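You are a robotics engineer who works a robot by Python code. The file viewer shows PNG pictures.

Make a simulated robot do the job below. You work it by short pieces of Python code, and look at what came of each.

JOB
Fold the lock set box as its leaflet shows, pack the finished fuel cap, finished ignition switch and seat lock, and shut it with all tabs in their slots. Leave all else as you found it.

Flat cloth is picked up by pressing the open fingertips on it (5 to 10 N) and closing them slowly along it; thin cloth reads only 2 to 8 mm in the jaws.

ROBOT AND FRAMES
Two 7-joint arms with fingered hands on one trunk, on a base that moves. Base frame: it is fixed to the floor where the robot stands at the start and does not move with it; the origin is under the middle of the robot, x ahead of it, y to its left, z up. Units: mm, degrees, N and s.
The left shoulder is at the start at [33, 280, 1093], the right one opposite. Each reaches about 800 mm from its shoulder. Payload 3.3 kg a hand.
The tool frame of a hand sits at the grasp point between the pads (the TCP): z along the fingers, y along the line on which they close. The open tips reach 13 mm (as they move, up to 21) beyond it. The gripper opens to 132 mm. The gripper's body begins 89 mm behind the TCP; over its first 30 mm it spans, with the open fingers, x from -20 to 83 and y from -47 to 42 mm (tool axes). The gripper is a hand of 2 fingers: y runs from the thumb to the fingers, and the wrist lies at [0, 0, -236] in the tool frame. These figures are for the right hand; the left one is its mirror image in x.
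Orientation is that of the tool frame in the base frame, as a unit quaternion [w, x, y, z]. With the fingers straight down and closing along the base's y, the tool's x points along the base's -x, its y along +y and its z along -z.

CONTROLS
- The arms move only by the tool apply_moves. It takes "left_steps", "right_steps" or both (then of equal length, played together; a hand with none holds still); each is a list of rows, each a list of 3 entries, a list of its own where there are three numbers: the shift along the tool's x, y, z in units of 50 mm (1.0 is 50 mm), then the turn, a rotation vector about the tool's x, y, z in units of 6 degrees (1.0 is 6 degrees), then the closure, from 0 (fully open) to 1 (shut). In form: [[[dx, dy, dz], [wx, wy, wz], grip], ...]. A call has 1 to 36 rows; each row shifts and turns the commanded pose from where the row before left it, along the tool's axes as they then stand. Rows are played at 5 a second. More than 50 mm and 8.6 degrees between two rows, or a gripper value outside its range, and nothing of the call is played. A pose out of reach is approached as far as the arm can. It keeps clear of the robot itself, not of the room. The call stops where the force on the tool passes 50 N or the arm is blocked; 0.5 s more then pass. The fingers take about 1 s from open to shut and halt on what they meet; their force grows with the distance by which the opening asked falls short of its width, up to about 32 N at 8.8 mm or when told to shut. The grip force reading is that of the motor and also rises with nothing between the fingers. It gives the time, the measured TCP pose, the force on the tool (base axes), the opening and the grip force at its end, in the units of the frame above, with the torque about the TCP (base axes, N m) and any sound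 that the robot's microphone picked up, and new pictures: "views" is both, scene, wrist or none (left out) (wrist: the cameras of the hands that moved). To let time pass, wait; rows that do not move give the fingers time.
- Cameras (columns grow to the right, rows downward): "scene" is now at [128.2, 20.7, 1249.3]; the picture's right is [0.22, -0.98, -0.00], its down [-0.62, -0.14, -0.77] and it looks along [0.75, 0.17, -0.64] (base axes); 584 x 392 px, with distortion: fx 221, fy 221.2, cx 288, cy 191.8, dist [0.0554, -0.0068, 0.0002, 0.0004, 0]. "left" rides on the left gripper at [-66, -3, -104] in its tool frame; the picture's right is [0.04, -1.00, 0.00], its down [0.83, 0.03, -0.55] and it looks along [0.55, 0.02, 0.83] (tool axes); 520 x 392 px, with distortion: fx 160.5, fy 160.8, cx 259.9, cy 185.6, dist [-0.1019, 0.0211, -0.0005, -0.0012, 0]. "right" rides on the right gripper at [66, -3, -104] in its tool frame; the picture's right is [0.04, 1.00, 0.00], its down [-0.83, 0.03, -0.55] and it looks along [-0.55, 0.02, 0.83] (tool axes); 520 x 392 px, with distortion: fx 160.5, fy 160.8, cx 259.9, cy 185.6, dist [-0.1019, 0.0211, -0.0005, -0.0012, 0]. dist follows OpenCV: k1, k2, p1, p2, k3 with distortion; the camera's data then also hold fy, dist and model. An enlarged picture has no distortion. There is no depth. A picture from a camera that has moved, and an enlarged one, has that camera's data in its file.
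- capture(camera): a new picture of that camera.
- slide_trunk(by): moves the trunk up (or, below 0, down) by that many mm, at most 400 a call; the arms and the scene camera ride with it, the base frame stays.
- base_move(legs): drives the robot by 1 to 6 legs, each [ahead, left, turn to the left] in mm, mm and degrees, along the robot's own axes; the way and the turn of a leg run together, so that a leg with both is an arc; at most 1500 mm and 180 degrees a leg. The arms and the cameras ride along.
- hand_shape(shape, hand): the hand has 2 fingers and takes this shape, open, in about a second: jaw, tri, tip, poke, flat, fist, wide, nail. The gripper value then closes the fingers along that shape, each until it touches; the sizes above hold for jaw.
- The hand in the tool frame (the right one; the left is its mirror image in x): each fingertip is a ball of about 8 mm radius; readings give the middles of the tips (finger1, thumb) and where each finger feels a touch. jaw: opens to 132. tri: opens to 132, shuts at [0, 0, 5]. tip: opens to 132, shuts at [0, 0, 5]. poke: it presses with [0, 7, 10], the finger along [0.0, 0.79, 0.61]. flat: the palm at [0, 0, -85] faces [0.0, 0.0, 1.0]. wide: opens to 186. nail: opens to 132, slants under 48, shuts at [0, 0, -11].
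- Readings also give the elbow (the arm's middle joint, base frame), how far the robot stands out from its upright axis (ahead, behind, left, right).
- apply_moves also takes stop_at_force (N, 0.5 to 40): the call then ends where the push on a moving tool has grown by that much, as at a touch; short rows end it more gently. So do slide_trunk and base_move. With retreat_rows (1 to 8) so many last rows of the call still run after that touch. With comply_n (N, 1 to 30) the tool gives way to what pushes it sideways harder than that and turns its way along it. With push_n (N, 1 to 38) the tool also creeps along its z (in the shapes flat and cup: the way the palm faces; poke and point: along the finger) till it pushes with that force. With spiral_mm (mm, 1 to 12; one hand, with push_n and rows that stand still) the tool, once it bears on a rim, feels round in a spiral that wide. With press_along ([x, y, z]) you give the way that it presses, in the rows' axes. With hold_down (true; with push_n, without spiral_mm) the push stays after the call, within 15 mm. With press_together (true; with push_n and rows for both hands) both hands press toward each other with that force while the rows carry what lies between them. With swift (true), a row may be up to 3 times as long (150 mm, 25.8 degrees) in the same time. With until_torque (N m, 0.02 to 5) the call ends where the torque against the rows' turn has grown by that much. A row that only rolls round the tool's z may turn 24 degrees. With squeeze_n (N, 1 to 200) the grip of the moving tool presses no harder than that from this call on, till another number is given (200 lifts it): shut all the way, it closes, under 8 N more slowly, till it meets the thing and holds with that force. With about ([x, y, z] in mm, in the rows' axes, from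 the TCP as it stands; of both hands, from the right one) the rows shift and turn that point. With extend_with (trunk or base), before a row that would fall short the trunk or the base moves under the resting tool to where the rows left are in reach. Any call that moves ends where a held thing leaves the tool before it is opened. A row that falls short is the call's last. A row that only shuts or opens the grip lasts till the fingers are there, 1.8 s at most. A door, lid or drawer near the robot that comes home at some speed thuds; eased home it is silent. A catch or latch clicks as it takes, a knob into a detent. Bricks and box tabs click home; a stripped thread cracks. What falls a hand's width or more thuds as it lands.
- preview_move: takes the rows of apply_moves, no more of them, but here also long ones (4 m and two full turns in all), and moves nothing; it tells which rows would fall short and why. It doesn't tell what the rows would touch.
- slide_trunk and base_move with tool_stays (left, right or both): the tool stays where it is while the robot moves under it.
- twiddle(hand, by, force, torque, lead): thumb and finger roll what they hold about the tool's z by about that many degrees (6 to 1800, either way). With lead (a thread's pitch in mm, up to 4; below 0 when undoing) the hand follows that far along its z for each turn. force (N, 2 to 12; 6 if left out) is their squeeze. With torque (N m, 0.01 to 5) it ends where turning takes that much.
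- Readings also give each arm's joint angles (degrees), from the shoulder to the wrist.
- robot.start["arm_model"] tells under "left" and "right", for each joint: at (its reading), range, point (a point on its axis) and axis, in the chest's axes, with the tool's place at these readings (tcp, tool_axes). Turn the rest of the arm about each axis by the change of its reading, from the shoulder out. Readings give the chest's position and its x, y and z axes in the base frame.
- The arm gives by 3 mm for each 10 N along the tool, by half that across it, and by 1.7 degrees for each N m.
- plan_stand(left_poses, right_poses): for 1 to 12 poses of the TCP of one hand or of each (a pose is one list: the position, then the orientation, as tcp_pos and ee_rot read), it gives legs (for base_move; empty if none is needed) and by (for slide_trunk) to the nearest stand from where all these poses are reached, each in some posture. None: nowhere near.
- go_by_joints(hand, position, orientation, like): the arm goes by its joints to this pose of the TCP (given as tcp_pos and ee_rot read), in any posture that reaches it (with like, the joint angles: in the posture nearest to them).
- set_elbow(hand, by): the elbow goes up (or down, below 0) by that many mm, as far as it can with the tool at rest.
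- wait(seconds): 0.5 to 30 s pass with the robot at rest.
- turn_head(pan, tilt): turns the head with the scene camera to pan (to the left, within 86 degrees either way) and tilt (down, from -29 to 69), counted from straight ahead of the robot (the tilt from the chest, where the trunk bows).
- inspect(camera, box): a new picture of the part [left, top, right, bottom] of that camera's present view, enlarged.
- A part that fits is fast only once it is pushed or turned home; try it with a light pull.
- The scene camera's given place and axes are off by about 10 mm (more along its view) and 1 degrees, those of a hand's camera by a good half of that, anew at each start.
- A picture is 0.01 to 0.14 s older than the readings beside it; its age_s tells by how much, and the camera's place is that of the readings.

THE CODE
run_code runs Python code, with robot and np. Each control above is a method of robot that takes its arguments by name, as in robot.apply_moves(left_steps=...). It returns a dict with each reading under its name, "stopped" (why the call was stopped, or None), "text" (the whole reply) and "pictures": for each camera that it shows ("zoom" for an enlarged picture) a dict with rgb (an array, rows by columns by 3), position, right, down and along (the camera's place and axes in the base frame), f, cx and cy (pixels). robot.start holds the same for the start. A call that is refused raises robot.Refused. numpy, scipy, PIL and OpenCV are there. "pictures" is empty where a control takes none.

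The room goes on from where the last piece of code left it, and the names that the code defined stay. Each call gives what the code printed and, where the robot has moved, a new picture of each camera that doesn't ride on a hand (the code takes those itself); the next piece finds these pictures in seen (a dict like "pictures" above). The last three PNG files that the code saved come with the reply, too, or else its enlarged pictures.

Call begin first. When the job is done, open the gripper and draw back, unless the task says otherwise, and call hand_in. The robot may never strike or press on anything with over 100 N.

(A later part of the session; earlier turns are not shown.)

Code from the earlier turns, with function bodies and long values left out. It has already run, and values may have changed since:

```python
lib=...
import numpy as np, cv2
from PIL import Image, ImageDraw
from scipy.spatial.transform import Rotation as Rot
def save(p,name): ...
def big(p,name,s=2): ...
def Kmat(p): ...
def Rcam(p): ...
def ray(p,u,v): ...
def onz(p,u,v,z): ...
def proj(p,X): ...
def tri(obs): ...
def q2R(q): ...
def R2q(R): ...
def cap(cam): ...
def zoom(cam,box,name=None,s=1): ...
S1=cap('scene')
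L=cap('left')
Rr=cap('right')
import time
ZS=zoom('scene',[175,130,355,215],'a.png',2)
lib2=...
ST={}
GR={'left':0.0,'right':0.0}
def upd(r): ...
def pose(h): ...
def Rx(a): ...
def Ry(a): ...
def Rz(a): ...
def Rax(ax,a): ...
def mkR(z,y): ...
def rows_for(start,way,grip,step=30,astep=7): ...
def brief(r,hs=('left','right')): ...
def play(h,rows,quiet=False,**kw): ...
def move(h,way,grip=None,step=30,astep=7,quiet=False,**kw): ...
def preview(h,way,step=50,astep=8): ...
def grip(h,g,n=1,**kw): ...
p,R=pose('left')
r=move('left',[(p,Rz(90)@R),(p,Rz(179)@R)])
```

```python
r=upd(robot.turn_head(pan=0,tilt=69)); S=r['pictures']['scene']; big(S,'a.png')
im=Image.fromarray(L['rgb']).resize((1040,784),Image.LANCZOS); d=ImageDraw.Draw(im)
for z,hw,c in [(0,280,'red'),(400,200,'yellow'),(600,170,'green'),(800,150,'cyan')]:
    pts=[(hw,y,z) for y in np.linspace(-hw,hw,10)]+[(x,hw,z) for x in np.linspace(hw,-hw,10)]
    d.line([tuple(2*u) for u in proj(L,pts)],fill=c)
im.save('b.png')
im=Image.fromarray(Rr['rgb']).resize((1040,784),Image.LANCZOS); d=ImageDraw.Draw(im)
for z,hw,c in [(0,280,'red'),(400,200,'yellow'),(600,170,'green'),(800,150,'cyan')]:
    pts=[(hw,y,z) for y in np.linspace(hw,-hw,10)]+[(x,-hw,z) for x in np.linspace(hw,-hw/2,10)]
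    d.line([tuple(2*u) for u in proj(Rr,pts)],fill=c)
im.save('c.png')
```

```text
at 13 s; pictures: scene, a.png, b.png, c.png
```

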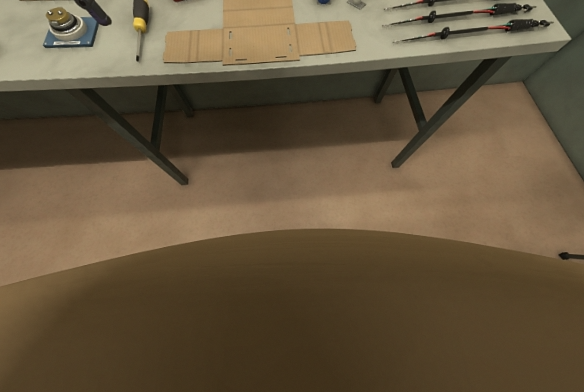

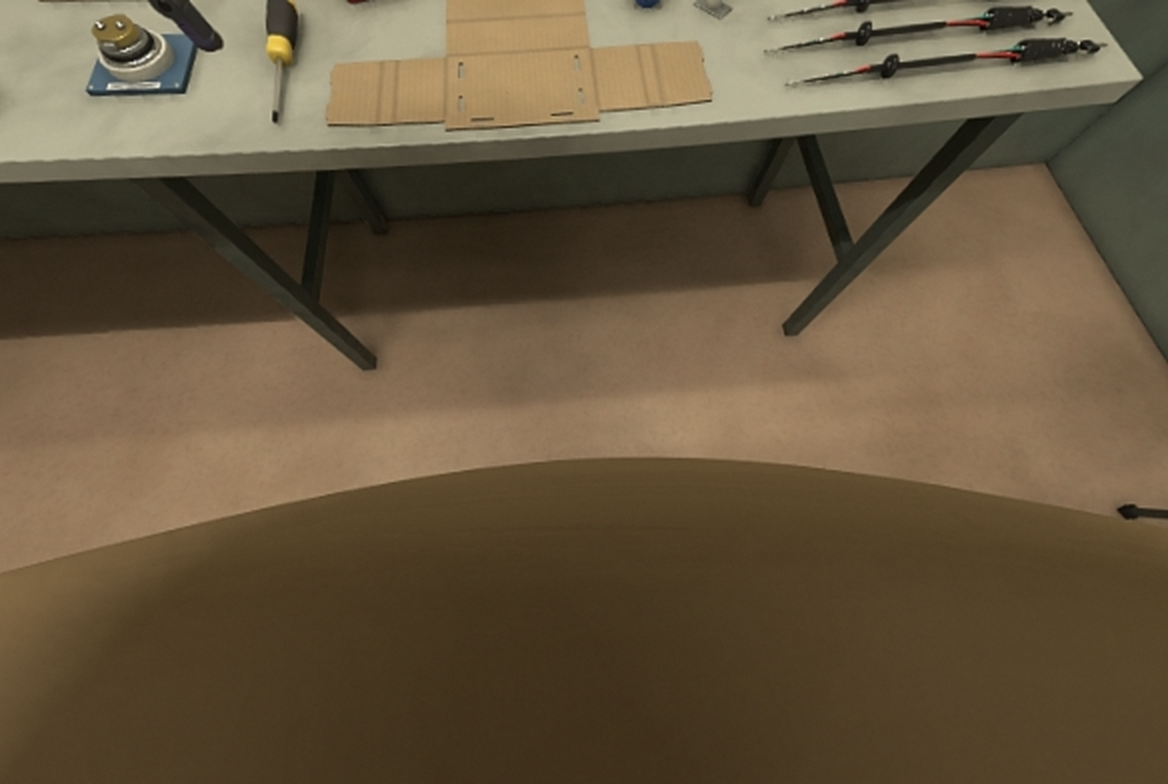

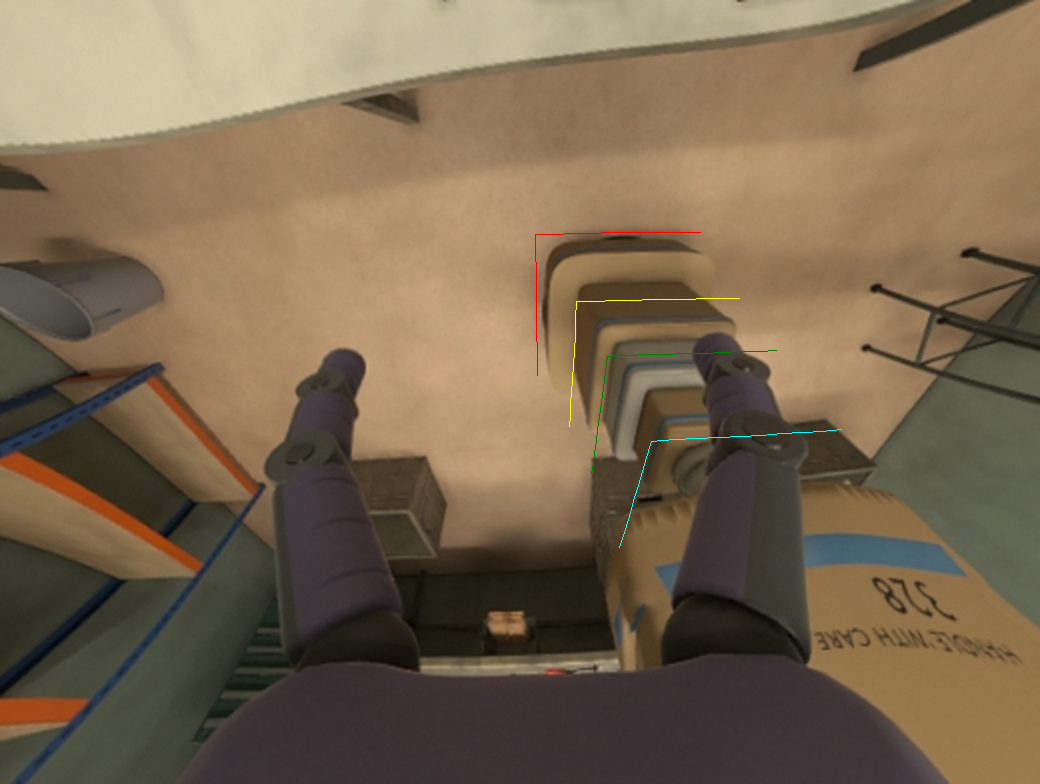

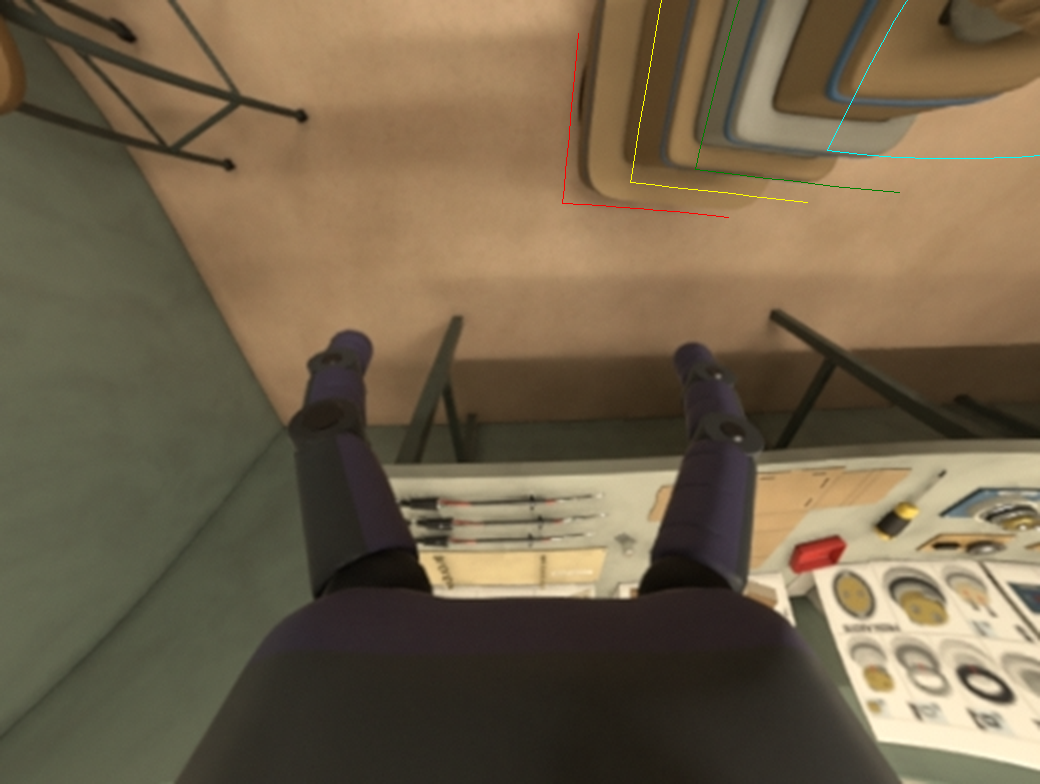

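```python
robot.turn_head(pan=0,tilt=50)
r=upd(robot.base_move(legs=[[0,0,5.2],[285,8,0]])); print(r['text'])
S=r['pictures']['scene']; big(S,'a.png')
```

```text
time_s: 17.5
left_tcp_pos: [665.0, 398.1, 1011.9]
left_ee_rot: [0.0, 0.999, 0.037, 0.0]
left_force: [-0.2, 0.3, 0.5]
left_moment: [0.01, -0.01, 0.03]
left_width: 131.9
left_grip_force: 0.1
left_shape: jaw
left_fingertips: [[0.3, 74.1, 5.2], [0.5, -74.8, 5.9]]
left_joint angles: [148.5, 26.8, -136.1, 87.2, -79.4, 47.3, 43.7]
left_elbow: [448.6, 446.3, 1301.6]
right_tcp_pos: [573.5, -360.4, 1012.7]
right_ee_rot: [-0.001, -0.047, 0.999, 0.001]
right_force: [0.0, -0.4, -0.2]
right_moment: [0.01, -0.01, 0.02]
right_width: 131.8
right_grip_force: 0.0
right_shape: jaw
right_fingertips: [[-0.6, 73.2, 4.6], [0.3, -73.9, 4.6]]
right_joint angles: [9.6, 135.1, 16.3, 124.3, -76.7, 48.6, 44.7]
right_elbow: [365.1, -439.6, 1306.7]
trunk travel left (down, up): [-376.0, 385.0]
robot x, y, heading: [278.9, 34.6, 5.0]
stands out: [465.0, 302.0, 470.0, 556.0]
chest position: [297.6, 35.5, 1093.5]
chest axes: [[0.9933, 0.0941, -0.0664], [-0.0942, 0.9955, 0.0005], [0.0661, 0.0058, 0.9978]]
head pan, tilt: [-0.1, 49.9]
at 18 s; pictures: scene, a.png
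```

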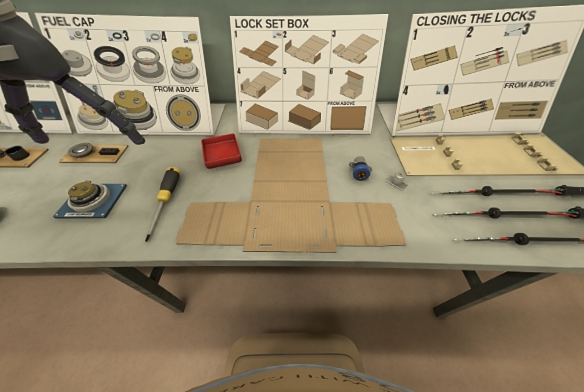

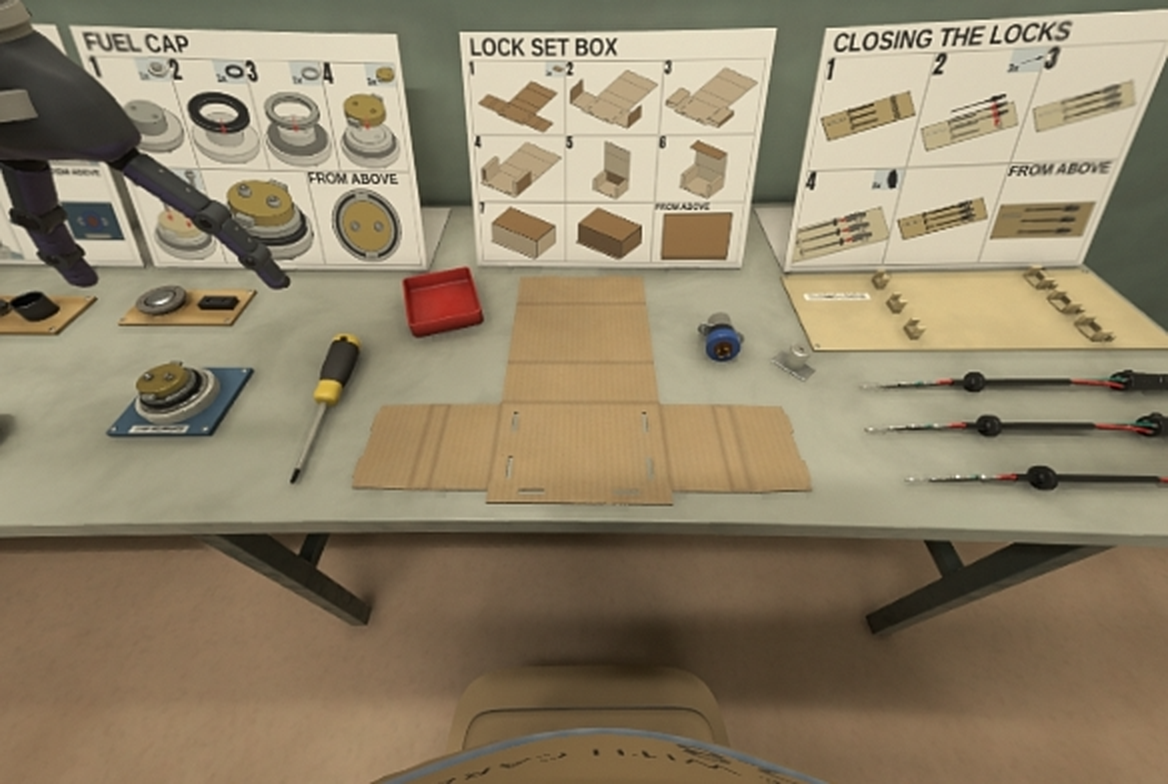

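```python
ZA=zoom('scene',[170,190,270,257],'a.png',2)
ZB=zoom('scene',[312,190,412,257],'b.png',2)
ZC=zoom('scene',[230,70,350,150],'c.png',2)
```

```text
at 18 s; pictures: a.png, b.png, c.png
```

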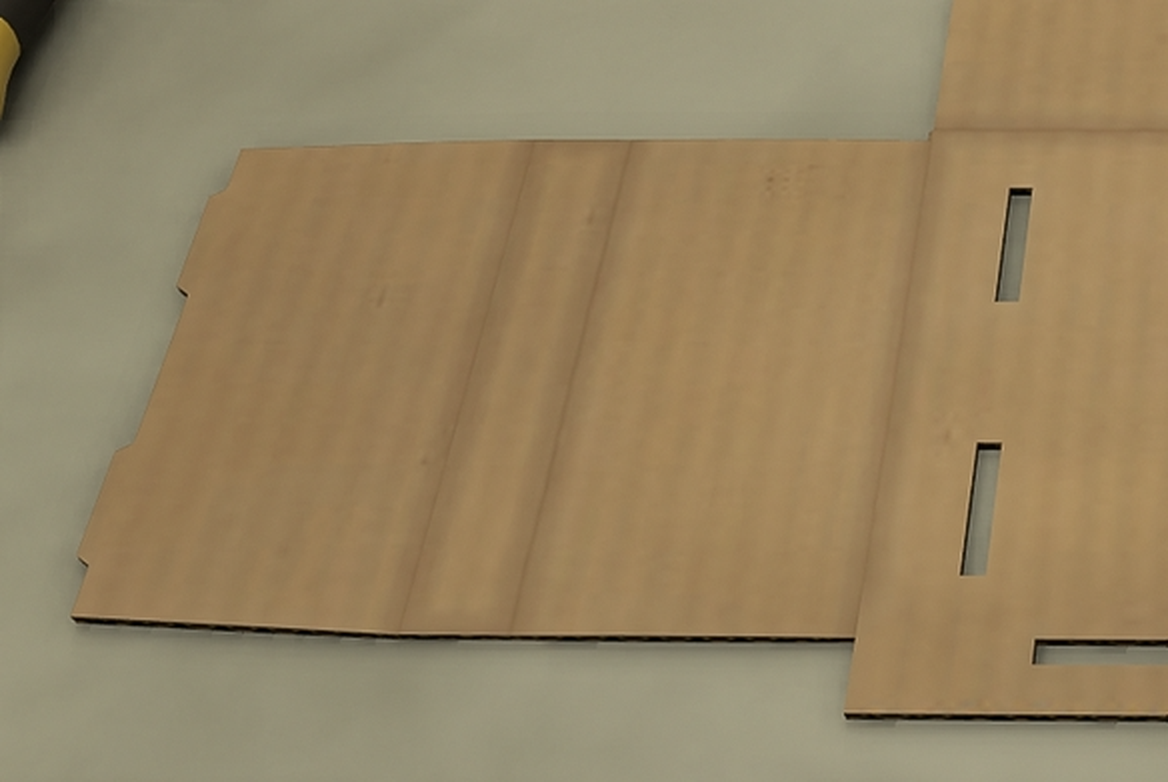

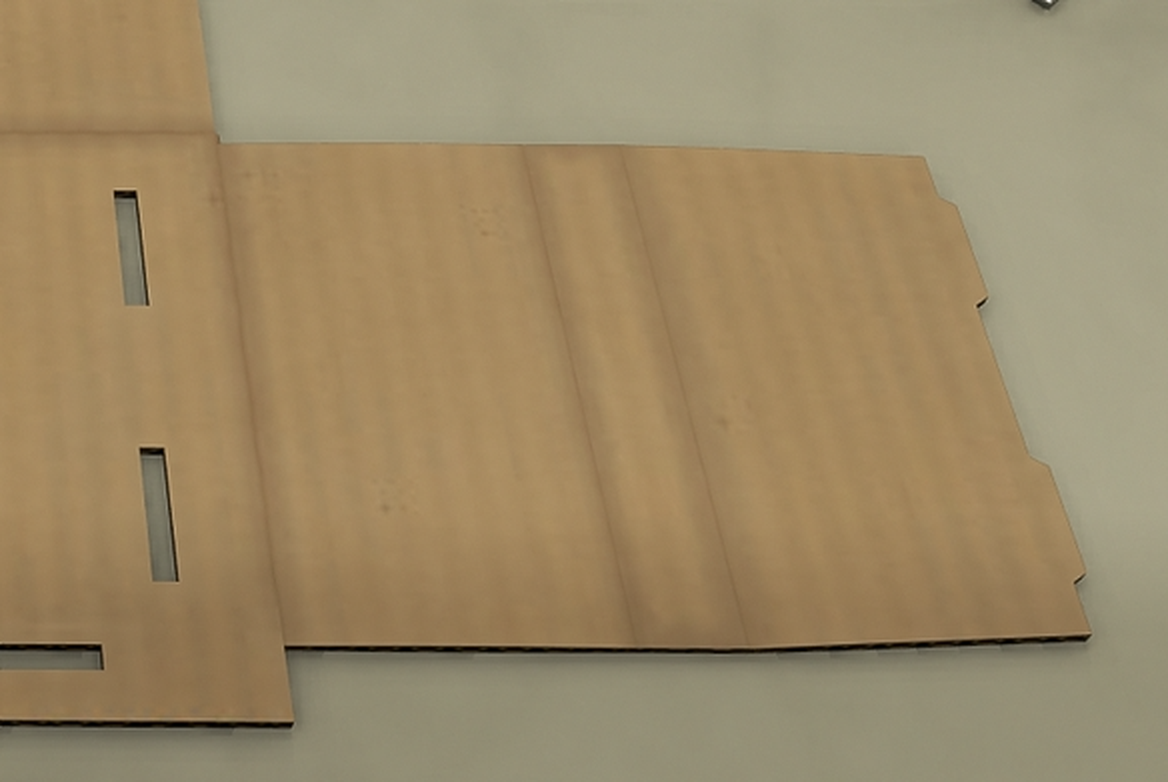

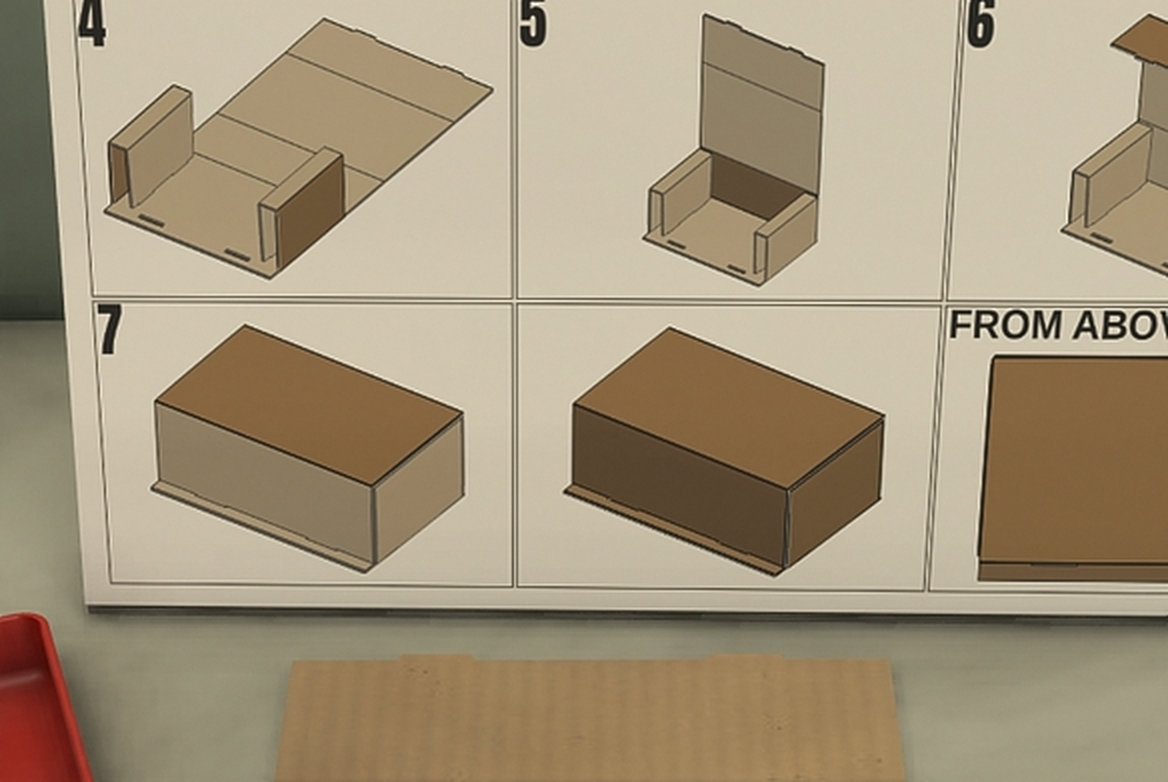

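```python
def Z2(p,u,v,s=2): return (p,(u+0.5)/s-0.5,(v+0.5)/s-0.5)
print(tri([Z2(ZS,375,612),Z2(ZA,845,713)]), tri([Z2(ZS,808,586),Z2(ZB,294,722)]), tri([Z2(ZS,53,604),Z2(ZA,72,617)]),tri([Z2(ZS,1113,539),Z2(ZB,1090,634)]),tri([Z2(ZS,439,202),Z2(ZC,293,660)]))
z=803
for n,o in dict(baseFL=Z2(ZA,845,713),baseFR=Z2(ZB,294,722),baseBL=Z2(ZA,932,130),baseBR=Z2(ZB,217,133),wl0=Z2(ZA,855,636),wl1=Z2(ZA,511,632),wl2=Z2(ZA,400,631),wl3=Z2(ZA,72,617),wl3b=Z2(ZA,241,150),wr0=Z2(ZB,285,646),wr1=Z2(ZB,638,646),wr2=Z2(ZB,749,648),wr3=Z2(ZB,1090,634),wr3b=Z2(ZB,924,156),flapL=Z2(ZC,293,660),flapR=Z2(ZC,889,660)).items():
    print(n,onz(*o,z))
for n,o in dict(edgeL=Z2(S,100,520),edgeR=Z2(S,1000,526),sw=Z2(S,722,350),lock=Z2(S,794,368),drv=Z2(S,294,482),cable=Z2(S,905,479),cable2=Z2(S,863,429),tray=Z2(S,483,322),leaf=Z2(S,610,268)).items(): print(n,onz(*o,800))
```

```text
(array([592.2, 156.1, 803.4]), [0.1, 0.1]) (array([608.4, -36. , 803.6]), [0.1, 0.1]) (array([597.4, 299.8, 803.6]), [0.1, 0.1]) (array([ 637.5, -178.6,  805.8]), [0.2, 0.2]) (array([972.3, 186.3, 802.1]), [0.5, 0.5])
baseFL [592.4 156.4 803. ]
baseFR [608.7 -36.1 803. ]
baseBL [721.7 167.1 803. ]
baseBR [738.8 -26.3 803. ]
wl0 [607.1 157.8 803. ]
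wl1 [602.2 219.9 803. ]
wl2 [600.5 239.9 803. ]
wl3 [597.7 300.1 803. ]
wl3b [703.3 308.9 803. ]
wr0 [623.2 -35.2 803. ]
wr1 [629.  -98.4 803. ]
wr2 [ 630.5 -118.2  803. ]
wr3 [ 638.9 -179.8  803. ]
wr3b [ 746.3 -171.7  803. ]
flapL [971.1 186.6 803. ]
flapR [988.8  -6.  803. ]
edgeL [547.3 525.7 800. ]
edgeR [ 621.2 -347.7  800. ]
sw [ 840.1 -112.5  800. ]
lock [ 815.2 -200.5  800. ]
drv [600.1 363.8 800. ]
cable [ 664.  -279.1  800. ]
cable2 [ 725.3 -256.9  800. ]
tray [865.7 223.5 800. ]
leaf [1012.1   46.9  800. ]
at 18 s; pictures: none, as the robot has not moved
```

```python
lib3=r'''
WR=Rz(4.84); WO=np.array([600.5,60.1,800.0])
def B(p): return WO+WR@np.array(p,float)
def Wp(P): return WR.T@(np.array(P,float)-WO)
def wpose(h):
    p,R=pose(h); return Wp(p), WR.T@R
def wF(h): return WR.T@np.array(ST[h+'_force'])
DN={'right':mkR([0,0,-1],[0,1,0]),'left':mkR([0,0,-1],[0,-1,0])}
def tips(h):
    p,R=wpose(h); return [p+R@np.array(t) for t in ST[h+'_fingertips']]
def brief(r,hs=('left','right')):
    for h in hs:
        p,R=wpose(h)
        print(h[0].upper(),'t',r['time_s'],'W',p,'z',np.round(R[:,2],2).tolist(),'y',np.round(R[:,1],2).tolist(),'F',wF(h),'w',r[h+'_width'],'gf',r[h+'_grip_force'],'J',np.round(r[h+'_joint angles']).astype(int).tolist())
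    if r.get('stopped'): print('STOPPED:',r['stopped'])
    known=('time_s','left_','right_','trunk travel','robot x','stands out','chest ','head pan','left joints allow','right joints allow')
    for l in r['text'].split('\n'):
        if l and (not l.startswith(known) or 'touch' in l or 'feel' in l): print('   >',l)
def toB(way): return [(B(w[0]),WR@w[1])+tuple(w[2:]) for w in way]
def wmove(h,way,**kw): return move(h,toB(way),**kw)
def wprev(h,way,**kw): return preview(h,toB(way),**kw)
def wonz(p,u,v,z): return Wp(onz(p,u,v,800+z))
def Z2(p,u,v,s=2): return (p,(u+0.5)/s-0.5,(v+0.5)/s-0.5)
def look(cam,P,half,name,s=2):
    """zoom around the W point P, half = half width in mm"""
    c=cap(cam); X=B(P); u,v=proj(c,X)[0]; d=np.linalg.norm(X-c['position']); hw=half*c['f']/d
    H,Wd=c['rgb'].shape[:2]; hh=hw*H/Wd
    u=min(max(u,hw),Wd-hw); v=min(max(v,hh),H-hh)
    return zoom(cam,[max(0,u-hw),max(0,v-hh),min(Wd,u+hw),min(H,v+hh)],name,s)
def shape(h,s):
    r=upd(robot.hand_shape(shape=s,hand=h)); GR[h]=0.0; return r
'''
open('lib3.py','w').write(lib3); exec(lib3)
print(wpose('right'),wpose('left'))
r=wmove('right',[((30,-110,200),DN['right'])])
r=shape('right','nail'); brief(r,['right']); print(r['right_fingertips'])
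look('scene',(30,-110,230),130,'a.png')
for g in [0.5,0.65,0.75,0.85,1.0]:
    r=grip('right',g,quiet=True); print(g,r['right_width'],r['right_fingertips'])
    if g==0.75: look('scene',(30,-110,220),100,'b.png'); big(cap('right'),'c.png')
```

```text
(array([ -62.4, -416.7,  212.7]), array([[-1., -0., -0.],
       [-0.,  1.,  0.],
       [ 0.,  0., -1.]])) (array([ 92.8, 331.4, 211.9]), array([[ 1., -0.,  0.],
       [-0., -1.,  0.],
       [ 0.,  0., -1.]]))
R t 19.4 W [  -7.2 -227.5  205.4] z [0.0, 0.0, -1.0] y [-0.0, 1.0, 0.0] F [ 0.   0.  -1.1] w 131.8 gf 0.0 J [-34, 146, 76, 120, -83, 45, 84]
   > right hand out of reach, approached as far as the arm can: row 7 (row 7: joint 2, 5 at its end (1 is at the shoulder); short by 7.0 mm and 0.0 degrees)
R t 20.3 W [  -7.1 -227.2  205.5] z [0.0, 0.0, -1.0] y [0.0, 1.0, 0.0] F [-0.1  0.5 -0.4] w 131.8 gf 0.0 J [-34, 146, 76, 120, -82, 45, 84]
[[-0.6, 73.2, 4.6], [0.3, -73.9, 4.6]]
0.5 66.0 [[-0.1, 39.6, 0.9], [-0.2, -41.1, 0.7]]
0.65 47.1 [[-0.7, 31.2, -10.3], [0.0, -31.9, -10.3]]
0.75 31.2 [[0.2, 23.6, -11.7], [0.5, -25.0, -12.1]]
0.85 19.6 [[0.4, 16.0, -11.3], [-0.2, -19.9, -12.0]]
1.0 0.0 [[0.2, 5.1, -10.5], [0.0, -8.5, -10.5]]
at 28 s; pictures: scene, a.png, b.png, c.png
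```

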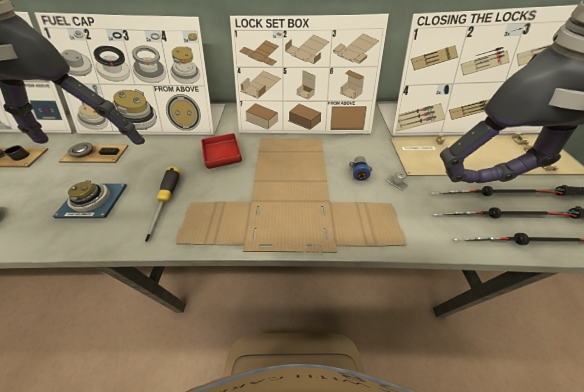

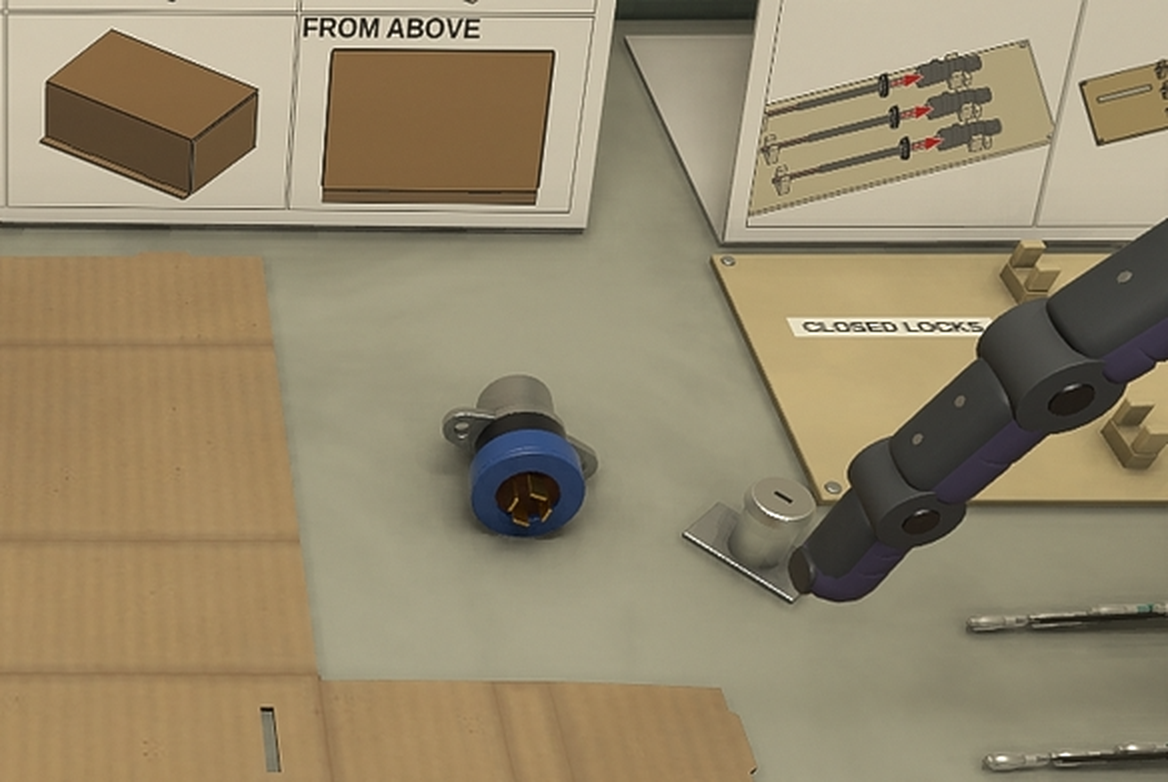

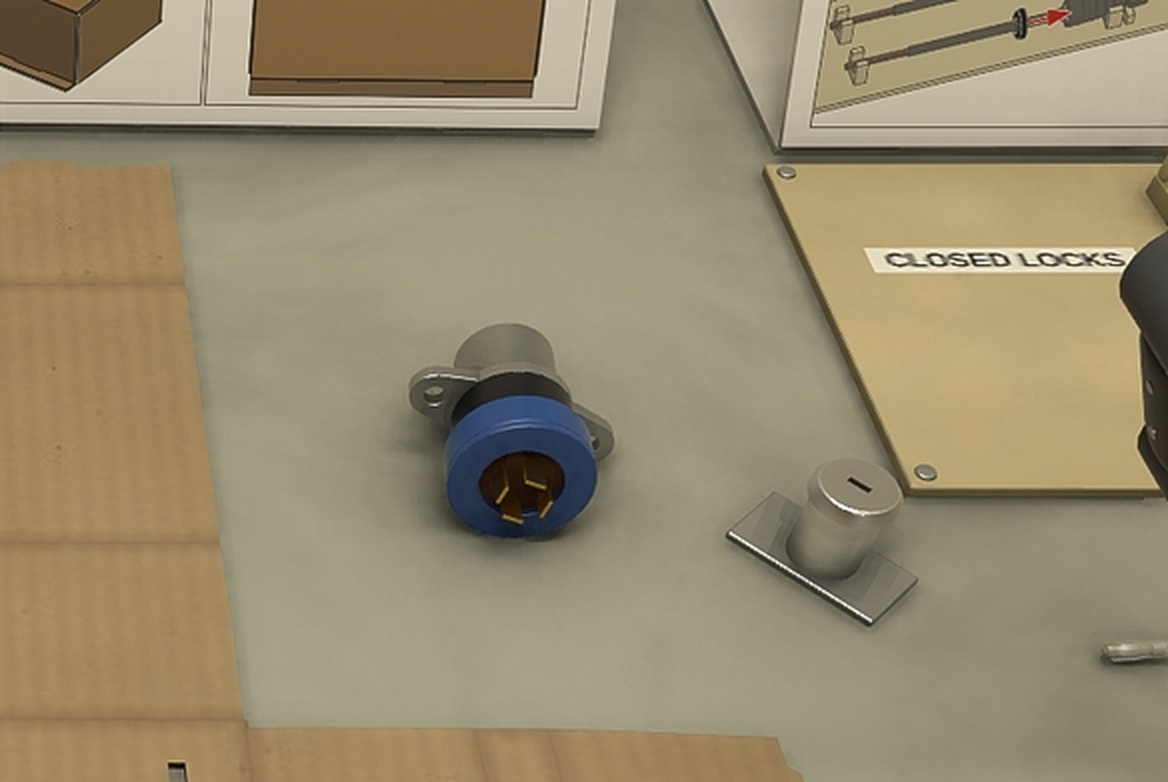

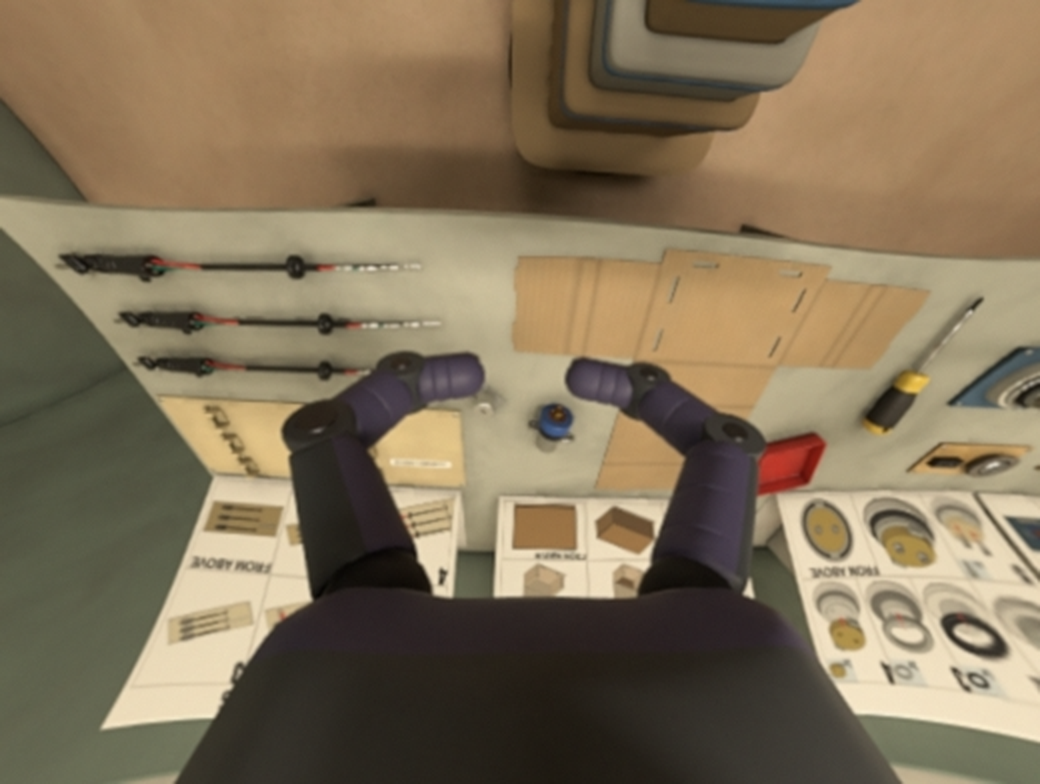

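```python
lib4=r'''
from scipy.optimize import least_squares
AM=robot.start['arm_model']
def _rod(a,t):
    K=np.array([[0,-a[2],a[1]],[a[2],0,-a[0]],[-a[1],a[0],0]]); return np.eye(3)+np.sin(t)*K+(1-np.cos(t))*K@K
_AX={h:[np.array(a)/np.linalg.norm(a) for a in AM[h]['axis']] for h in AM}
_PT={h:np.array(AM[h]['point']) for h in AM}
_TA={}
for h in AM:
    U,_,V=np.linalg.svd(np.array(AM[h]['tool_axes']).T); _TA[h]=U@V
def fk(h,q,full=False):
    R=np.eye(3);t=np.zeros(3);pts=[];axs=[]
    for i in range(7):
        pts.append(R@_PT[h][i]+t); axs.append(R@_AX[h][i])
        Ri=_rod(_AX[h][i],np.radians(q[i]-AM[h]['at'][i])); t=t+R@(_PT[h][i]-Ri@_PT[h][i]); R=R@Ri
    p=R@np.array(AM[h]['tcp'])+t; Q=R@_TA[h]
    return (p,Q,np.array(pts),np.array(axs)) if full else (p,Q)
def chestW(d=(0,0,0)):
    return Wp(ST['chest position'])+np.array(d), WR.T@np.array(ST['chest axes']).T
def ik(h,pw,Rw,q0,d=(0,0,0),iters=60,center=0.3):
    c,C=chestW(d); p=C.T@(np.array(pw,float)-c); R=C.T@Rw
    rg=np.array(AM[h]['range']); lo,hi=rg[:,0],rg[:,1]; q=np.clip(np.array(q0,float),lo,hi)
    for it in range(iters):
        P,Q,pts,axs=fk(h,q,True)
        e=np.r_[(p-P)/200,Rot.from_matrix(R@Q.T).as_rotvec()]
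        J=np.vstack([np.cross(axs,P-pts).T/200,axs.T])
        Ji=J.T@np.linalg.inv(J@J.T+1e-3*np.eye(6)); dq=Ji@e
        if it<iters-12:
            g=np.exp(-(q-lo)/12)-np.exp(-(hi-q)/12); N=np.linalg.svd(J)[2][-1]
            dq+=center*N*(N@g)
        m=np.abs(dq).max()
        if m>0.3: dq*=0.3/m
        q=np.clip(q+np.degrees(dq),lo,hi)
    P,Q,pts,axs=fk(h,q,True)
    err=np.linalg.norm(p-P)+3*np.degrees(Rot.from_matrix(R@Q.T).magnitude())
    return q,err,float(np.minimum(q-lo,hi-q).min()),c+C@pts[3]
def ikbest(h,pw,Rw,d=(0,0,0),n=8,seed=0,all=False):
    rs=np.random.RandomState(seed); rg=np.array(AM[h]['range']); out=[]
    for q0 in [ST[h+'_joint angles'],rg.mean(1)]+[rg[:,0]+(rg[:,1]-rg[:,0])*(0.1+0.8*rs.rand(7)) for _ in range(n)]:
        s=ik(h,pw,Rw,q0,d)
        if s[1]<2: out.append(s)
    out.sort(key=lambda s:-s[2])
    if all: return out
    return out[0] if out else None
def gj(h,pw,Rw,like=None):
    kw={} if like is None else dict(like=[float(x) for x in like])
    r=upd(robot.go_by_joints(hand=h,position=B(pw).tolist(),orientation=R2q(WR@Rw),**kw)); brief(r,[h]); return r
'''
open('lib4.py','w').write(lib4); exec(lib4)
for h in ['left','right']:
    c,C=chestW(); p,Q=fk(h,ST[h+'_joint angles']); print(c+C@p,wpose(h)[0])
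print(chestW())
for dz in [0,100,200,300]:
    print('dz',dz)
    for n,p,R in [('ctr',(65,0,10),DN['right']),('ctr hi',(65,0,150),DN['right']),('wing',(65,-200,10),DN['right']),('far',(250,0,10),DN['right']),('cross',(65,100,10),DN['right']),('tilt45 side',(65,-96,60),Rx(45)@DN['right']),('tilt30 side',(65,0,10),Rx(30)@DN['right']),('front horiz',(-10,-200,0),Ry(-90)@DN['right']),('front45',(-10,-200,0),Ry(-45)@DN['right'])]:
        s=ikbest('right',p,R,(0,0,dz),n=4)
        print('  ',n,None if s is None else (np.round(s[0]).astype(int).tolist(),round(s[2]),s[3]))
```

```text
[ 88.6 332.4 212.8] [ 92.  331.8 211.1]
[ -10.9 -226.4  209.5] [  -7.8 -227.5  208.3]
(array([-303.6,    1.5,  292.9]), array([[ 1. , -0. ,  0.1],
       [ 0. ,  1. ,  0. ],
       [-0.1, -0. ,  1. ]]))
dz 0
   ctr ([116, -14, -119, 78, -60, 27, 95], 9, array([ -23.6, -179.9,  382.9]))
   ctr hi ([140, -15, -124, 77, -52, 53, 98], 8, array([ -83.2, -177.6,  480.4]))
   wing None
   far None
   cross None
   tilt45 side ([102, 47, -106, 112, -36, 19, 73], 32, array([ -64.5, -469.8,  317.7]))
   tilt30 side ([103, 18, -108, 101, -43, 8, 87], 39, array([   0. , -337.2,  330.3]))
   front horiz ([-38, 14, -39, 125, 38, 15, -99], 19, array([-458. , -334.3,   64.3]))
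   front45 None
dz 100
   ctr ([96, -15, -117, 67, -65, 13, 86], 8, array([ -10.8, -173.5,  391.8]))
   ctr hi ([123, -14, -119, 79, -59, 34, 96], 9, array([ -36.2, -181.3,  514.5]))
   wing None
   far None
   cross None
   tilt45 side ([87, 44, -109, 104, -30, 13, 61], 38, array([ -55.6, -457.4,  357.9]))
   tilt30 side ([88, 15, -111, 92, -38, 1, 76], 36, array([   1.9, -326.6,  354.7]))
   front horiz ([-33, 7, -31, 99, 33, 29, -87], 30, array([-438.6, -301.3,  145.4]))
   front45 ([-27, -1, -36, 136, 58, -47, -130], 8, array([-411.5, -259.3,  130. ]))
dz 200
   ctr ([77, -20, -118, 43, -64, 4, 69], 3, array([ -36.5, -150.8,  402.5]))
   ctr hi ([104, -15, -118, 73, -63, 18, 90], 8, array([ -11.9, -177. ,  528.9]))
   wing None
   far None
   cross None
   tilt45 side ([73, 37, -111, 88, -22, 15, 50], 36, array([ -53.4, -430.6,  397.2]))
   tilt30 side ([73, 11, -113, 74, -32, 1, 62], 34, array([ -14.6, -303.9,  381.6]))
   front horiz ([-21, -3, -21, 63, 29, 49, -79], 20, array([-383.1, -255. ,  218.4]))
   front45 ([-25, 10, -34, 113, 38, -35, -94], 31, array([-401.5, -314.6,  227.2]))
dz 300
   ctr None
   ctr hi ([84, -17, -117, 55, -65, 6, 76], 6, array([ -20.5, -164.1,  536.6]))
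   wing ([45, 15, -61, 52, -63, -41, 15], 21, array([ -84.3, -327.2,  384.7]))
   far None
   cross None
   tilt45 side ([43, 23, -65, 53, -52, 10, 8], 32, array([ -97.4, -367.4,  385.9]))
   tilt30 side ([45, -4, -58, 25, -48, -13, -2], 19, array([ -82.1, -231.3,  386.2]))
   front horiz None
   front45 ([-19, 6, -30, 85, 27, -18, -81], 29, array([-373.7, -297.4,  314.9]))
at 28 s; pictures: none, as the robot has not moved
```

```python
lib5=r'''
def ik(h,pw,Rw,q0,d=(0,0,0),wl=0.02,wq=0.0):
    c,C=chestW(d); p=C.T@(np.array(pw,float)-c); R=C.T@Rw
    rg=np.array(AM[h]['range']); lo,hi=rg[:,0],rg[:,1]; q0=np.clip(np.array(q0,float),lo+.1,hi-.1)
    def f(q):
        P,Q=fk(h,q)
        return np.r_[(P-p)/20,Rot.from_matrix(Q@R.T).as_rotvec()*10,wl*(np.exp(-(q-lo)/20)+np.exp(-(hi-q)/20))*5,wq*(q-q0)/100]
    def jac(q):
        P,Q,pts,axs=fk(h,q,True); k=np.pi/180
        return np.vstack([np.cross(axs,P-pts).T/20*k,axs.T*10*k,np.diag(wl*5*(-np.exp(-(q-lo)/20)+np.exp(-(hi-q)/20))/20),wq*np.eye(7)/100])
    s=least_squares(f,q0,jac,bounds=(lo,hi),max_nfev=60); q=s.x
    P,Q,pts,axs=fk(h,q,True)
    err=np.linalg.norm(p-P)+3*np.degrees(Rot.from_matrix(R@Q.T).magnitude())
    return q,err,float(np.minimum(q-lo,hi-q).min()),c+C@pts[3]
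def fmt(s): return None if s is None else (np.round(s[0]).astype(int).tolist(),round(s[2]),np.round(s[3]).astype(int).tolist())
'''
open('lib5.py','w').write(lib5); exec(lib5)
t0=time.time()
for d in [(0,0,0),(0,0,120),(0,0,240)]:
    print('d',d)
    for n,p,R in [('ctr',(65,0,10),DN['right']),('wing',(65,-200,10),DN['right']),('far',(250,0,10),DN['right']),('far tilt',(250,0,10),Ry(-35)@DN['right']),('cross',(65,100,10),DN['right']),('tilt45 side',(65,-96,60),Rx(45)@DN['right']),('tilt30 side',(65,0,10),Rx(30)@DN['right']),('front horiz',(-10,-200,0),Ry(-90)@DN['right']),('front45',(-10,-200,0),Ry(-45)@DN['right'])]:
        ss=ikbest('right',p,R,d,n=8,all=True); out=[]
        for s in ss:
            if all(np.abs(s[0]-o[0]).max()>40 for o in out): out.append(s)
        print('  ',n,[fmt(s) for s in out[:3]])
print(time.time()-t0)
```

```text
d (0, 0, 0)
   ctr [([115, -14, -118, 78, -62, 27, 94], 9, [-22, -181, 381])]
   wing [([119, 22, -123, 108, -61, 15, 84], 23, [-25, -364, 399])]
   far []
   far tilt [([64, -12, -41, 58, -57, -80, 9], 11, [-30, -196, 173])]
   cross []
   tilt45 side [([97, 48, -98, 112, -42, 18, 71], 32, [-65, -472, 301]), ([-59, 141, 42, 113, -10, 21, 81], 6, [-60, -442, 385])]
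   tilt30 side [([101, 18, -106, 101, -46, 7, 86], 38, [1, -339, 322])]
   front horiz [([-32, 20, -48, 125, 50, 13, -97], 19, [-433, -359, 54])]
   front45 []
d (0, 0, 120)
   ctr [([92, -16, -117, 64, -65, 10, 83], 7, [-12, -171, 393]), ([33, -18, -42, 75, 23, -110, -67], 5, [-132, -169, 188])]
   wing [([97, 22, -121, 98, -60, -1, 76], 24, [-3, -360, 416])]
   far []
   far tilt [([57, -10, -61, 48, -26, -63, -5], 13, [-50, -202, 255])]
   cross []
   tilt45 side [([75, 44, -93, 100, -40, 11, 53], 44, [-66, -457, 336]), ([103, -16, 146, 93, 80, -6, 105], 1, [-1, -209, 434])]
   tilt30 side [([80, 16, -103, 88, -44, -2, 68], 39, [-6, -329, 339])]
   front horiz [([-27, 10, -39, 91, 46, 30, -79], 33, [-414, -314, 153])]
   front45 [([-26, 5, -38, 132, 55, -46, -119], 12, [-407, -289, 147]), ([54, 37, -108, 132, -45, -98, 59], 12, [-96, -428, 246])]
d (0, 0, 240)
   ctr [([42, -17, -37, 39, -45, -74, -7], 6, [-98, -177, 331])]
   wing [([74, 18, -114, 75, -57, -10, 58], 27, [-19, -343, 428]), ([16, -2, -16, 82, 15, -94, -88], 21, [-197, -258, 254])]
   far []
   far tilt []
   cross []
   tilt45 side [([59, 35, -93, 78, -33, 14, 37], 51, [-73, -418, 387]), ([78, -14, 138, 65, 77, -17, 116], 7, [-13, -223, 436])]
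   tilt30 side [([60, 9, -97, 61, -41, -2, 44], 32, [-42, -294, 370]), ([36, 1, -35, 53, -61, -39, 1], 23, [-107, -265, 300])]
   front horiz [([-13, -8, -9, 43, 17, 63, -85], 15, [-340, -236, 249])]
   front45 [([-15, 19, -48, 102, 44, -33, -78], 40, [-357, -355, 260])]
10.909145832061768
at 28 s; pictures: none, as the robot has not moved
```

```python
r=upd(robot.slide_trunk(by=130)); brief(r)
print(chestW())
tp=(-20,-300,300); TR=Rx(20)@DN['right']
ss=ikbest('right',tp,TR,all=True); print([fmt(s) for s in ss[:4]])
s=[s for s in ss if s[0][0]>60][0]
r=gj('right',tp,TR,like=s[0])
```

```text
L t 29.7 W [ 91.  332.7 340.6] z [0.0, 0.0, -1.0] y [-0.01, -1.0, 0.0] F [-0.1 -1.   0. ] w 131.9 gf 0.2 J [143, 26, -133, 83, -84, 46, 40]
R t 29.7 W [  -8.3 -227.1  334.2] z [0.0, 0.0, -1.0] y [0.0, 1.0, 0.0] F [ 0.3  0.2 -0.7] w 0.0 gf 32.1 J [-38, 147, 76, 118, -84, 43, 82]
(array([-312.4,    1.4,  423.2]), array([[ 1., -0.,  0.],
       [ 0.,  1.,  0.],
       [-0., -0.,  1.]]))
[([-14, 125, 31, 124, -56, 45, 67], 20, [-220, -507, 591]), ([-14, 125, 31, 124, -56, 45, 67], 20, [-220, -507, 591]), ([-14, 125, 31, 124, -56, 45, 67], 20, [-220, -507, 591]), ([-14, 125, 31, 124, -56, 45, 67], 20, [-220, -507, 591])]
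Traceback (most recent call last):
  File "code15", line 6, in <module>
    r=gj('right',tp,TR,like=s[0])
Refused: it found no way there; nothing moved
at 30 s; pictures: scene
```

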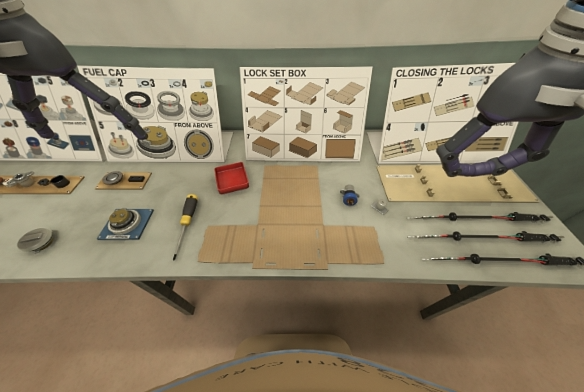

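```python
for tp,TR in [((-60,-480,250),DN['right']),((-80,-520,220),DN['right']),((-40,-400,250),Rx(20)@DN['right']),((0,-300,250),Rx(40)@DN['right']),((-40,-330,250),Rx(45)@DN['right'])]:
    ss=ikbest('right',tp,TR,all=True,n=12); out=[]
    for s in ss:
        if all(np.abs(s[0]-o[0]).max()>30 for o in out): out.append(s)
    print(tp,[fmt(s) for s in out[:4]])
```

```text
(-60, -480, 250) [([141, -4, 110, 123, 48, 33, 58], 19, [-97, -284, 641]), ([2, 130, -5, 122, -63, 31, 37], 17, [-265, -503, 609])]
(-80, -520, 220) [([136, 5, 107, 120, 48, 28, 52], 24, [-83, -329, 621]), ([6, 127, -19, 119, -60, 26, 29], 20, [-279, -515, 595])]
(-40, -400, 250) [([145, 5, 119, 118, 58, 42, 69], 25, [-111, -325, 648]), ([0, 123, -1, 119, -56, 43, 42], 24, [-258, -524, 579])]
(0, -300, 250) [([-21, 113, 18, 116, -42, 46, 55], 28, [-220, -542, 527]), ([127, 77, -115, 114, -66, 41, 49], 18, [-210, -556, 467]), ([142, 13, 135, 114, 67, 41, 84], 12, [-99, -363, 626])]
(-40, -330, 250) [([5, 109, -10, 117, -44, 51, 46], 27, [-268, -554, 518]), ([145, 23, 130, 116, 63, 48, 74], 17, [-126, -411, 624])]
at 30 s; pictures: none, as the robot has not moved
```

```python
r=shape('right','jaw')
tp,TR=(0,-300,260),Rx(42)@DN['right']
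r=wmove('right',[(tp,TR)])
try:
    r=gj('right',tp,TR,like=[120,70,-110,114,-60,41,50])
except robot.Refused as e: print(e)
print(Wp(ST['right_elbow']))
```

```text
R t 32.9 W [   0.4 -302.9  260.1] z [-0.01, 0.67, -0.74] y [-0.0, 0.74, 0.67] F [ 0.   0.4 -0.1] w 131.7 gf 0.1 J [-42, 103, 52, 113, -63, 45, 49]
R t 37.6 W [  -0.  -300.4  260. ] z [-0.0, 0.67, -0.74] y [0.0, 0.74, 0.67] F [ 0.4 -0.1 -0.5] w 131.7 gf 0.0 J [128, 78, -114, 114, -67, 44, 49]
[-217.3 -557.2  465. ]
at 38 s; pictures: scene
```

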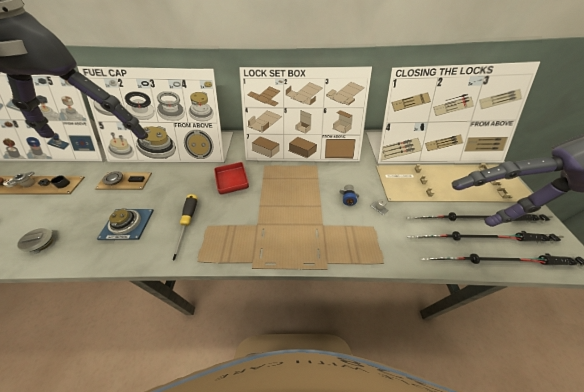

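```python
r=upd(robot.base_move(legs=[[55,-90,0]])); brief(r); print(chestW(), r['robot x, y, heading'])
r=upd(robot.turn_head(pan=0,tilt=62))
r=wmove('right',[((60,-240,150),Rx(10)@DN['right'])])
C1=cap('right'); big(C1,'a.png')
r=wmove('right',[((70,-250,60),DN['right'])])
C2=cap('right'); big(C2,'b.png')
```

```text
L t 39.2 W [150.6 240.1 342.7] z [-0.0, 0.0, -1.0] y [-0.01, -1.0, -0.0] F [-0.6 -0.9  0.1] w 131.9 gf 0.1 J [143, 26, -133, 82, -84, 46, 40]
R t 39.2 W [  57.1 -390.   259.1] z [-0.0, 0.67, -0.74] y [0.01, 0.74, 0.67] F [-0.3 -0.4 -0.5] w 131.7 gf 0.1 J [128, 78, -114, 114, -67, 44, 49]
(array([-255.3,  -88.2,  423.2]), array([[ 1., -0.,  0.],
       [ 0.,  1., -0.],
       [-0.,  0.,  1.]])) [344.8, -48.6, 5.3]
R t 42.9 W [  61.8 -237.9  148.8] z [-0.0, 0.17, -0.98] y [-0.0, 0.98, 0.17] F [0.  0.1 0.1] w 131.7 gf 0.0 J [113, 28, -112, 123, -60, 9, 95]
R t 44.2 W [  69.8 -250.4   61.1] z [0.0, -0.0, -1.0] y [-0.0, 1.0, -0.0] F [-0.4  0.7 -0.6] w 131.7 gf 0.1 J [102, 17, -120, 112, -61, -1, 93]
at 44 s; pictures: scene, a.png, b.png
```

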